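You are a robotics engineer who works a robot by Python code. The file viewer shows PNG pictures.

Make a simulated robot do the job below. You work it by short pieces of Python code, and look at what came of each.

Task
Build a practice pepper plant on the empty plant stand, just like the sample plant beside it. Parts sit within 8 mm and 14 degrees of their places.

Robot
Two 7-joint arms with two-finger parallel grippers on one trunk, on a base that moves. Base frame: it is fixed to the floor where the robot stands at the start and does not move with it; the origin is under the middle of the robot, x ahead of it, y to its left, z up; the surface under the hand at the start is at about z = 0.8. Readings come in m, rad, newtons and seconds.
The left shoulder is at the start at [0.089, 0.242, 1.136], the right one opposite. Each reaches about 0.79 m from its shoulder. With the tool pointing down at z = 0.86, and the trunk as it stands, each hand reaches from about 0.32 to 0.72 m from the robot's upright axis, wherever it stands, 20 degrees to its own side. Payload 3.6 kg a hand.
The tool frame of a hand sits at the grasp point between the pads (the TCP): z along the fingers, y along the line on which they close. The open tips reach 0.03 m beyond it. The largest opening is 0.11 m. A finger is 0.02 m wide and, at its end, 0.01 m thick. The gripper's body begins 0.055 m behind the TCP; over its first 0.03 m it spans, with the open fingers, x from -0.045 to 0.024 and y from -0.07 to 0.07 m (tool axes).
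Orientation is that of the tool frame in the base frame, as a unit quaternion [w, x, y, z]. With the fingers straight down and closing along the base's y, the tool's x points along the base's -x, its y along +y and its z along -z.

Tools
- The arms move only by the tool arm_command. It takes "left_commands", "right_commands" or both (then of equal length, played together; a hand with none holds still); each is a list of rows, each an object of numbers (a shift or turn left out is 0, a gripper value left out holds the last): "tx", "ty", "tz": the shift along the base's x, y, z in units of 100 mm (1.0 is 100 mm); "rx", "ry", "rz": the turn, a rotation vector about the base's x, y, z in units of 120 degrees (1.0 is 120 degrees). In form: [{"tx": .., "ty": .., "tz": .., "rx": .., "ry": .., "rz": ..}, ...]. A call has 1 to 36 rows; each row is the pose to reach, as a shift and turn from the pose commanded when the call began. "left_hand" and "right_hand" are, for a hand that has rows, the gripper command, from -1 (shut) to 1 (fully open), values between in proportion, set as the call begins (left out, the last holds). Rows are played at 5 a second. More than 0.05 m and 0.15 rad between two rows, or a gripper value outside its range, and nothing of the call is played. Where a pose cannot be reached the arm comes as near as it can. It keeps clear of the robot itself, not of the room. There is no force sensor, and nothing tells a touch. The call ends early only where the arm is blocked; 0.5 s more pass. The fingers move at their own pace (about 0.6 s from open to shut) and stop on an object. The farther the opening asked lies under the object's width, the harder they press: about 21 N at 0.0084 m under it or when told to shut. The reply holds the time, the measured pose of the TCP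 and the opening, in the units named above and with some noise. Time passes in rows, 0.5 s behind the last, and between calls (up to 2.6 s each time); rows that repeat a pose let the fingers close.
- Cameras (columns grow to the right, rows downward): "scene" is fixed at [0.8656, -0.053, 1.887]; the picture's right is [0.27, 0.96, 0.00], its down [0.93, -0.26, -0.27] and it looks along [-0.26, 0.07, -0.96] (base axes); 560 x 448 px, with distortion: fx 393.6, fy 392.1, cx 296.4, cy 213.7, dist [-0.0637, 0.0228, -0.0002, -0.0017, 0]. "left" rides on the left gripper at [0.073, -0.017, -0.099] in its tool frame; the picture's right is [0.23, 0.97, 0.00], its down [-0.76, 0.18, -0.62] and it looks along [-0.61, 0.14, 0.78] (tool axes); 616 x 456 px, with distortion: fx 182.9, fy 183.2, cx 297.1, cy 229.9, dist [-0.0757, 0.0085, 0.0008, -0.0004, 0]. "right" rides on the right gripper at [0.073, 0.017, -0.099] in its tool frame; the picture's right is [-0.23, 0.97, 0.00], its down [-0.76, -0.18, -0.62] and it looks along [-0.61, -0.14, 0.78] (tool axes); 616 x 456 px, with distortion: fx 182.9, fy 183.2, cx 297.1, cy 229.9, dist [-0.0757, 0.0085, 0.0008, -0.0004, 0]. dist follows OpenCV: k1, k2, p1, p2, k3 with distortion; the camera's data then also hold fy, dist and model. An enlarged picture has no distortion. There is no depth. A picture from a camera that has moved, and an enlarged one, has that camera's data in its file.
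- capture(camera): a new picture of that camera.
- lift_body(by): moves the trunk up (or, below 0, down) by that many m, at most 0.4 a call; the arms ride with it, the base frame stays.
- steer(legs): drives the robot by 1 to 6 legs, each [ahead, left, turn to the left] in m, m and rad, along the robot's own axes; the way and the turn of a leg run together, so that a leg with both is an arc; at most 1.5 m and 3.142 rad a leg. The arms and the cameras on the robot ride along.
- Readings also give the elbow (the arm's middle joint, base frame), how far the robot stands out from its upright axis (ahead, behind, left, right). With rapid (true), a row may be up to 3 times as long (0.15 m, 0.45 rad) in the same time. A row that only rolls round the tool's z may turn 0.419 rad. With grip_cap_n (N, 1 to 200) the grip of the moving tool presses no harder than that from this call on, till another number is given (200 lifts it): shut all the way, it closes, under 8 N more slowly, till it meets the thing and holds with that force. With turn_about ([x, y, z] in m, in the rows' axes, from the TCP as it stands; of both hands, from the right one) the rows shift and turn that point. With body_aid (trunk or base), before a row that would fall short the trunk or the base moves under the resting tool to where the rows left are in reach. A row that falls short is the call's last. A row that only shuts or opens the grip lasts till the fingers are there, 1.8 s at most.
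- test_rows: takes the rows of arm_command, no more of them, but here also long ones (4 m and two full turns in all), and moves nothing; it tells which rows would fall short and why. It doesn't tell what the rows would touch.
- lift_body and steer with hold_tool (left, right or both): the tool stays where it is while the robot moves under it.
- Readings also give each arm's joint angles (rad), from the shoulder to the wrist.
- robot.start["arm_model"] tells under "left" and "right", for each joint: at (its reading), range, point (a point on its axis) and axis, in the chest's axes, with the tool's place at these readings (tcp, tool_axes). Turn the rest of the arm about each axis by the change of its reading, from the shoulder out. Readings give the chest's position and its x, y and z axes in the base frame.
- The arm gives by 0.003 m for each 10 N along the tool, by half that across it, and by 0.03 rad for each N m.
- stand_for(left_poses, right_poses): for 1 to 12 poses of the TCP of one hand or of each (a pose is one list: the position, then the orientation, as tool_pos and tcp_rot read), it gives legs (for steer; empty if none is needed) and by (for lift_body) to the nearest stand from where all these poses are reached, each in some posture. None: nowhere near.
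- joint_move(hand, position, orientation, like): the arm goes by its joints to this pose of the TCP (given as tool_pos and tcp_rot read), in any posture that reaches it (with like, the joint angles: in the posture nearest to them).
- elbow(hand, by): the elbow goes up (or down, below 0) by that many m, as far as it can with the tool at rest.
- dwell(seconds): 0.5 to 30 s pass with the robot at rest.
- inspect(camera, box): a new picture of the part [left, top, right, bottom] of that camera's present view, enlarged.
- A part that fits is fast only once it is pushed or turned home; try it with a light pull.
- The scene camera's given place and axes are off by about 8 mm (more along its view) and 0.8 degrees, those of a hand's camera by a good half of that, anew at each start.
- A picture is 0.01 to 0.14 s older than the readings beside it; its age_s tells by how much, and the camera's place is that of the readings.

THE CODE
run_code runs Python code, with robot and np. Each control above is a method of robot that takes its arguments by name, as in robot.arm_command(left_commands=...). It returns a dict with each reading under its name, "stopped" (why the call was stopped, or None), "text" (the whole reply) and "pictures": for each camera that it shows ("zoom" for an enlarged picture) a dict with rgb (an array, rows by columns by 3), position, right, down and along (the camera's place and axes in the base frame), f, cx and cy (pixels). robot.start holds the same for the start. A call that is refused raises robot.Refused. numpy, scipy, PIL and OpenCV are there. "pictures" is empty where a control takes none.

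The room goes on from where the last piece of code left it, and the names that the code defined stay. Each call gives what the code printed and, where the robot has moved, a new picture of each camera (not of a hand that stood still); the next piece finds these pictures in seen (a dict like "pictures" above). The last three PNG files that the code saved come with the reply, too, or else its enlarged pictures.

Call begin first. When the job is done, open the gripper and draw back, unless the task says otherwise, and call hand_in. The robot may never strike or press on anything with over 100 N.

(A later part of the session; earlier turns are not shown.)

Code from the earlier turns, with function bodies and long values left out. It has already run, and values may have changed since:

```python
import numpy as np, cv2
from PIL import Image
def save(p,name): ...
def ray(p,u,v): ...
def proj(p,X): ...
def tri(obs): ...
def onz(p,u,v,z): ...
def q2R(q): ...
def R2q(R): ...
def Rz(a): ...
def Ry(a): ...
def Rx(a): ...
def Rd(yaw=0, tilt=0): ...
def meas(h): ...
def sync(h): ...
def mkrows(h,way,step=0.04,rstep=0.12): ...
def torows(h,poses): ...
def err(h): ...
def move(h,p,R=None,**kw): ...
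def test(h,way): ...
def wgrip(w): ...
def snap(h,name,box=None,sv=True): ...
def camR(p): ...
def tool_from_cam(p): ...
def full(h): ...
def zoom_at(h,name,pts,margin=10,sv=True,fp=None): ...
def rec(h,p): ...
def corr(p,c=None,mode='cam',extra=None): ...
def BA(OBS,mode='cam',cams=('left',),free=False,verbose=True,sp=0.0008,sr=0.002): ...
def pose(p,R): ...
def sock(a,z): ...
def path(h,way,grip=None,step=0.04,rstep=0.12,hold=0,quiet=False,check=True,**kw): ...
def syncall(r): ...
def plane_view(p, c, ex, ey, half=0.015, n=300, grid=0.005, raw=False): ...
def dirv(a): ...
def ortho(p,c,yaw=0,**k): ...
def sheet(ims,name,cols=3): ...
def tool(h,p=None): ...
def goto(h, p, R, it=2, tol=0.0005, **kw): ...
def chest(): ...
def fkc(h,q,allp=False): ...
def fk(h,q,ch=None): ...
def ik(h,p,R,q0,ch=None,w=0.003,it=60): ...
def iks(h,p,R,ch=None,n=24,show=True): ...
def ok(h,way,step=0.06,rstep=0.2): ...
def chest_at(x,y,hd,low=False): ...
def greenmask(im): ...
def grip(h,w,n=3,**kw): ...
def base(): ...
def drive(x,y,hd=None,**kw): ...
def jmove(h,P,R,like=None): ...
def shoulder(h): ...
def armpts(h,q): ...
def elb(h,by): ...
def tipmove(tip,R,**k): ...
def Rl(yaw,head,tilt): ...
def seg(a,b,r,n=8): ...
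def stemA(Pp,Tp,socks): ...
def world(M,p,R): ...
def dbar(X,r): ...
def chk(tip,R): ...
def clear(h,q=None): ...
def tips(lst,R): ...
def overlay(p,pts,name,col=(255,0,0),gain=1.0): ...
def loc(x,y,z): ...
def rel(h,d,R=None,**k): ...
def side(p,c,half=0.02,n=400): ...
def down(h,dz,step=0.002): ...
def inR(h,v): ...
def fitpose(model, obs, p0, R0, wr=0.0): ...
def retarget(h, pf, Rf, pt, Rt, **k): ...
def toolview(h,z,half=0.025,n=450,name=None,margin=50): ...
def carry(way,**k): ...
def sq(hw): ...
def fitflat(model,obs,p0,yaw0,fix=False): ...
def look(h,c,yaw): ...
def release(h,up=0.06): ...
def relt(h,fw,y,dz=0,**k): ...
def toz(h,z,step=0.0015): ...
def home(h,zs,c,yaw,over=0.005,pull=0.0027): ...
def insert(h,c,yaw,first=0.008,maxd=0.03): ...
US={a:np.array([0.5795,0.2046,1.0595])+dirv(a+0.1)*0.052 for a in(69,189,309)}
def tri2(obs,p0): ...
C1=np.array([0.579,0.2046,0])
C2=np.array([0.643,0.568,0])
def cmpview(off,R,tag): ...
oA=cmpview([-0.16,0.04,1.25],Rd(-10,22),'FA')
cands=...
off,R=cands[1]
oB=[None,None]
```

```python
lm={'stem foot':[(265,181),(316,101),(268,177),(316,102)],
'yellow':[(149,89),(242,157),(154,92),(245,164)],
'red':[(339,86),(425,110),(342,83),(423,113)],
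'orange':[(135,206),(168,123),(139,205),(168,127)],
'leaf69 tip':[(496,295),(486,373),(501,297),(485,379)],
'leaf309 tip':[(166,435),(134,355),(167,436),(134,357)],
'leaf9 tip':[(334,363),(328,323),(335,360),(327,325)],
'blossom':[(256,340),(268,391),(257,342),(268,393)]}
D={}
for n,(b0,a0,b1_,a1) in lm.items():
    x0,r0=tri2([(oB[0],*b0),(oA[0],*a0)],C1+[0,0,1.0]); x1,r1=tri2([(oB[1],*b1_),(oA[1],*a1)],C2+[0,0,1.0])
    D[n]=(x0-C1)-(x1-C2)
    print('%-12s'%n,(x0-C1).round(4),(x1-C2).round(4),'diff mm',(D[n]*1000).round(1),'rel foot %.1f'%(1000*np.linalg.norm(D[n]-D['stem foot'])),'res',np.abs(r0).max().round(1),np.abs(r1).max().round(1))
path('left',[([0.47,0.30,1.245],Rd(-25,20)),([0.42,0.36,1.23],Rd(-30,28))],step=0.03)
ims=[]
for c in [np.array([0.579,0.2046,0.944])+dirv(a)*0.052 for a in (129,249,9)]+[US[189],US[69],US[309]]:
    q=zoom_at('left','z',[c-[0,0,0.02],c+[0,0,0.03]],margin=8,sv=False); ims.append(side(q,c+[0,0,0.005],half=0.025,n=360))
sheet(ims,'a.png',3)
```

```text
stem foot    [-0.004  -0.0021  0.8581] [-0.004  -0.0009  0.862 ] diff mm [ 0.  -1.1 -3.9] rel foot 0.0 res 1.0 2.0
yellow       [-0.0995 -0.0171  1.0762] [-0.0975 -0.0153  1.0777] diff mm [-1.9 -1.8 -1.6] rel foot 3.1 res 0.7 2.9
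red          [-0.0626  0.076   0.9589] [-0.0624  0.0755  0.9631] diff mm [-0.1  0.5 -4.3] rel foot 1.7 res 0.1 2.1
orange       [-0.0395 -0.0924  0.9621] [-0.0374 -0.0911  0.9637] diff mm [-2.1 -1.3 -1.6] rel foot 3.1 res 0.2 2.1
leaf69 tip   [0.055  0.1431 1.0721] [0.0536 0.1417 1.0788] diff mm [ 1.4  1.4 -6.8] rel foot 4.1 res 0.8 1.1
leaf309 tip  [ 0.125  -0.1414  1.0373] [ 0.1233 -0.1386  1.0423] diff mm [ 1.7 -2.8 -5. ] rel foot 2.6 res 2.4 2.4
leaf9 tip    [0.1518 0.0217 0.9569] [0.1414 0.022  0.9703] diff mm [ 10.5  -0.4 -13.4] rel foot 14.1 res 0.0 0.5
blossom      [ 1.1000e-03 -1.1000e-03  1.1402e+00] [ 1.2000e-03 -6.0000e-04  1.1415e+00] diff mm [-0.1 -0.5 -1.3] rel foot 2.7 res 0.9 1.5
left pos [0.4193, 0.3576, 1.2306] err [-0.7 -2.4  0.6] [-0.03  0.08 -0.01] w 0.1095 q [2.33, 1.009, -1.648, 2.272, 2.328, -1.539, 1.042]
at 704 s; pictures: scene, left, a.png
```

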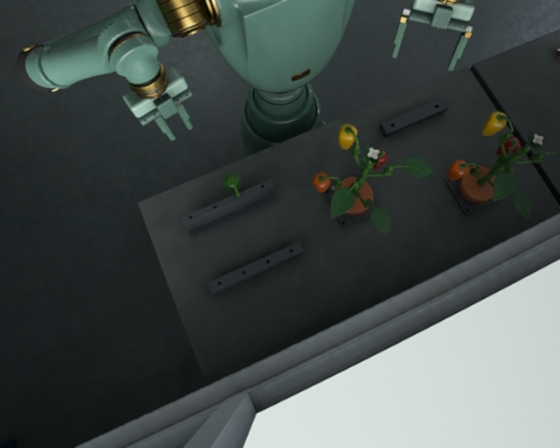

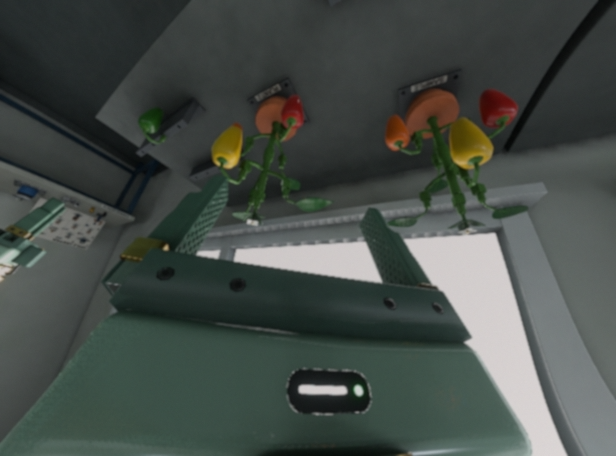

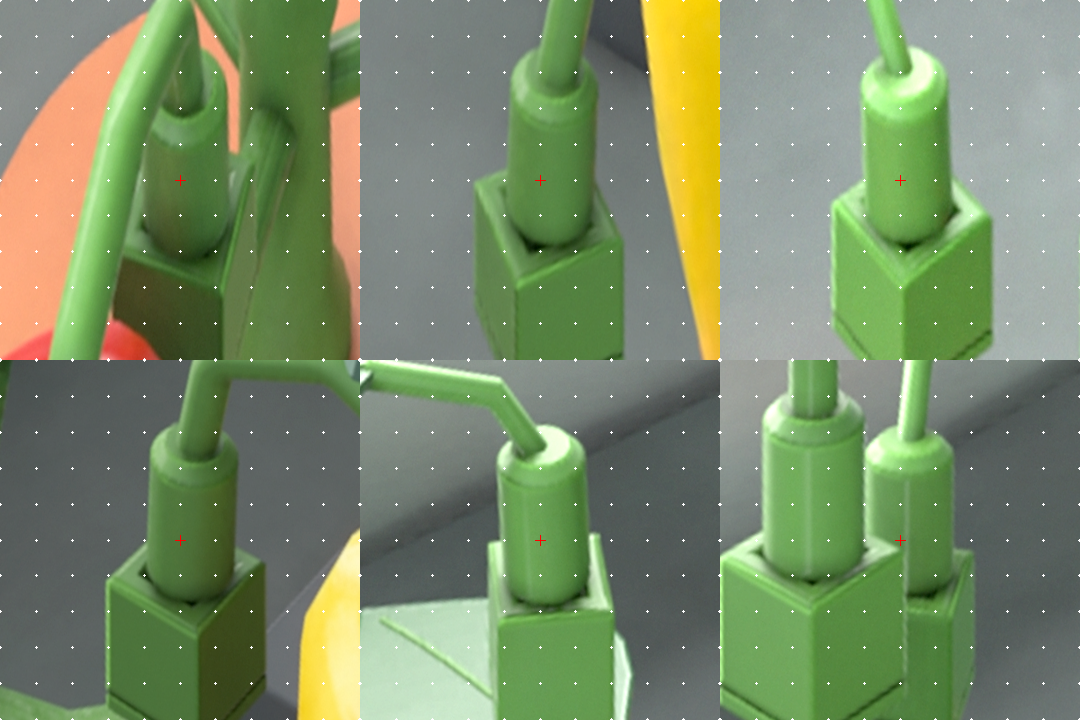

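```python
sc=[]
for C in (C1,C2):
    c=C+dirv(9)*0.11+[0,0,0.965]
    sc.append(zoom_at('scene','SF',[c+[0.06,0.06,0],c-[0.11,0.06,0.1]],margin=8,sv=False))
    print(proj(corr(sc[-1]),C+dirv(9)*0.151+[0,0,0.962]).round(0))
sheet([s['rgb'] for s in sc],'a.png',2)
ims=[]
for q,C in [(oB[0],C1),(oB[1],C2),(oA[0],C1),(oA[1],C2)]:
    ims.append(side(q,C+dirv(9)*0.151+[0,0,0.962],half=0.025,n=360))
sheet(ims,'b.png',2)
```

```text
[359. 336.]
[425. 321.]
at 704 s; pictures: a.png, b.png
```

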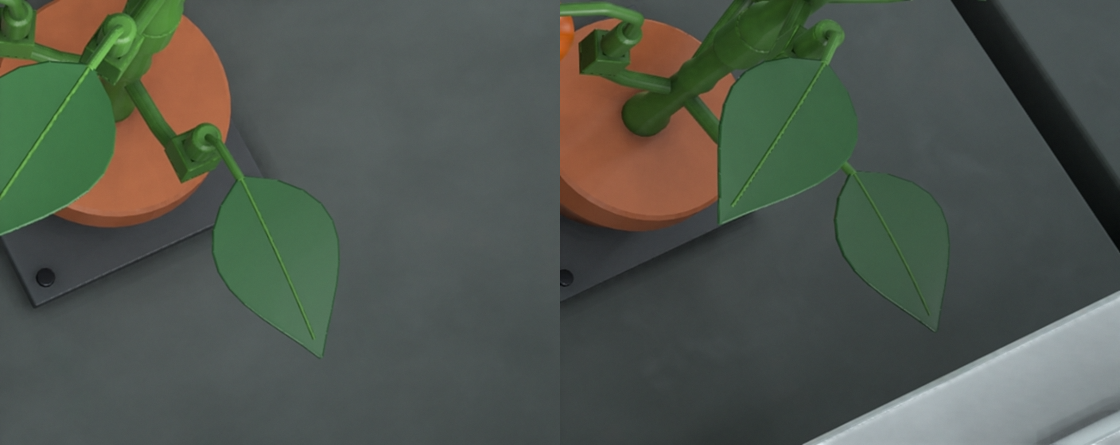

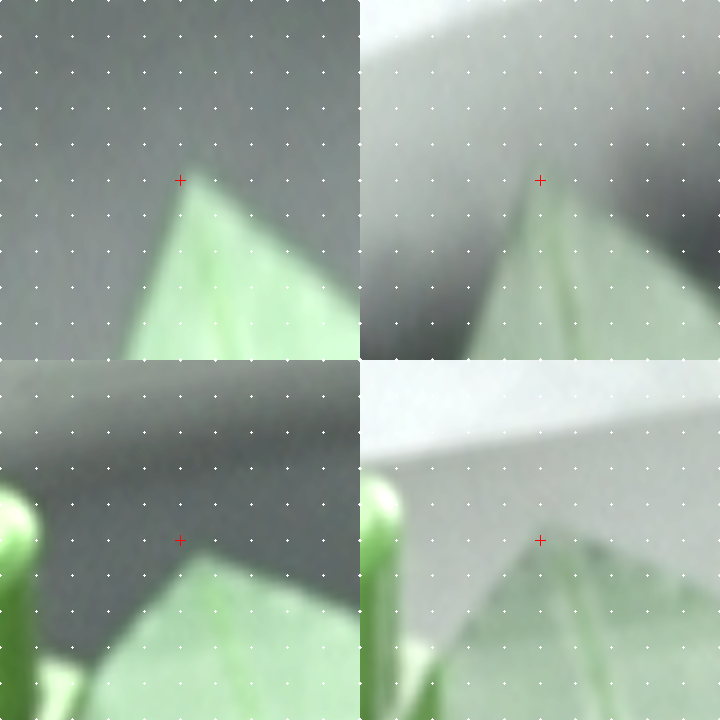

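```python
def back(q,c,u,v,half=0.025,n=360):
    qq=corr(q); d=c-np.array(qq['position']); d/=np.linalg.norm(d)
    r=np.cross(d,[0,0,1.]); r/=np.linalg.norm(r); up=np.cross(r,d)
    X=c+r*(u-n/2)*2*half/n+up*(n/2-v)*2*half/n
    return proj(qq,X)
X=[]
for k,(C,pb_,pa_,s) in enumerate([(C1,(193,165),(203,190),(322,358)),(C2,(185,160),(192,160),(375,332))]):
    c=C+dirv(9)*0.151+[0,0,0.962]
    obs=[(oB[k],*back(oB[k],c,*pb_)),(oA[k],*back(oA[k],c,*pa_)),(sc[k],*s)]
    x,r=tri([(corr(q),u,v) for q,u,v in obs]); X.append(x-C); print((x-C).round(4),r)
print('diff mm',((X[0]-X[1])*1000).round(1))
grip('right',0.109,n=4,grip_cap_n=200)
r=robot.dwell(seconds=3); print(r['text'][:420])
f=robot.inspect(camera='scene',box=[130,70,560,330]); Image.fromarray(f['pictures']['zoom']['rgb']).save('a.png')
```

```text
[0.1548 0.017  0.9538] [np.float64(4.5), np.float64(3.3), np.float64(7.7)]
[0.1531 0.0175 0.9556] [np.float64(5.7), np.float64(6.6), np.float64(12.1)]
diff mm [ 1.7 -0.5 -1.8]
width 0.1092
t: 708.6
left_tool_pos: [0.4191, 0.3573, 1.2305]
left_tcp_rot: [0.232, 0.25, 0.938, -0.063]
left_gripper_width: 0.1095
left_joint angles: [2.332, 1.007, -1.649, 2.272, 2.332, -1.541, 1.044]
left_elbow: [0.1927, 0.6417, 1.3442]
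right_tool_pos: [0.4175, -0.1803, 1.1807]
right_tcp_rot: [0.124, -0.175, 0.976, 0.022]
right_gripper_width: 0.1092
right_joint angles: [2.51, 1.682, -1.719, 2.484, 2.777, -2.346, 1.581]
right_e
at 709 s; pictures: scene, right, a.png
```

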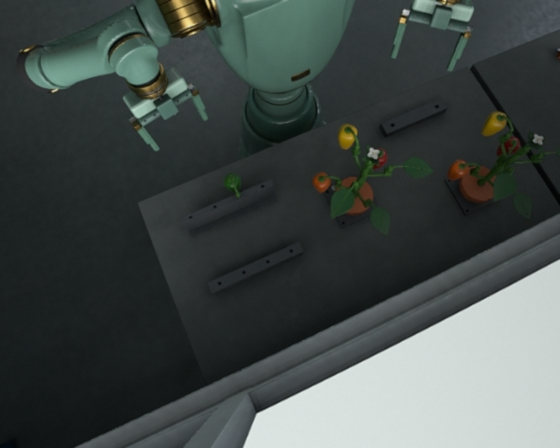

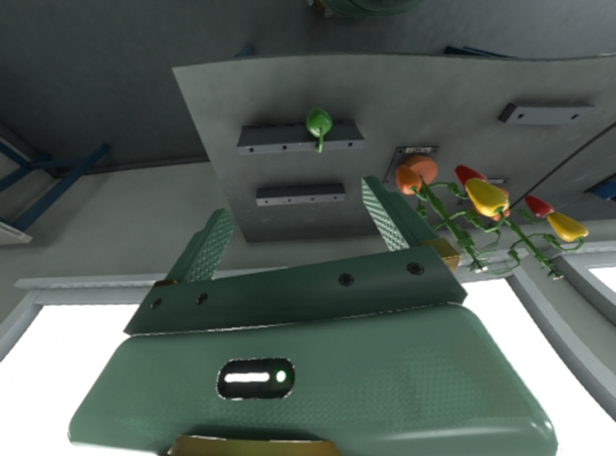

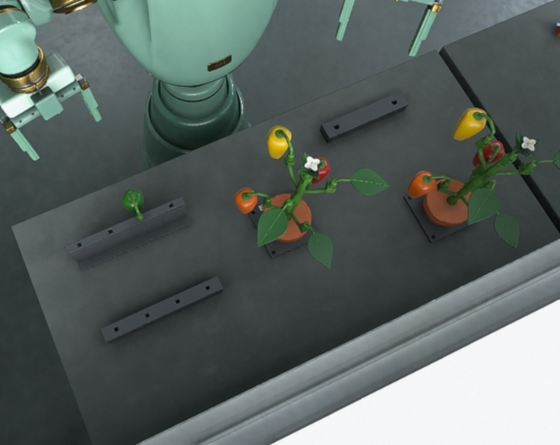

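Request:
hand_in()

```text
Handed in.
```

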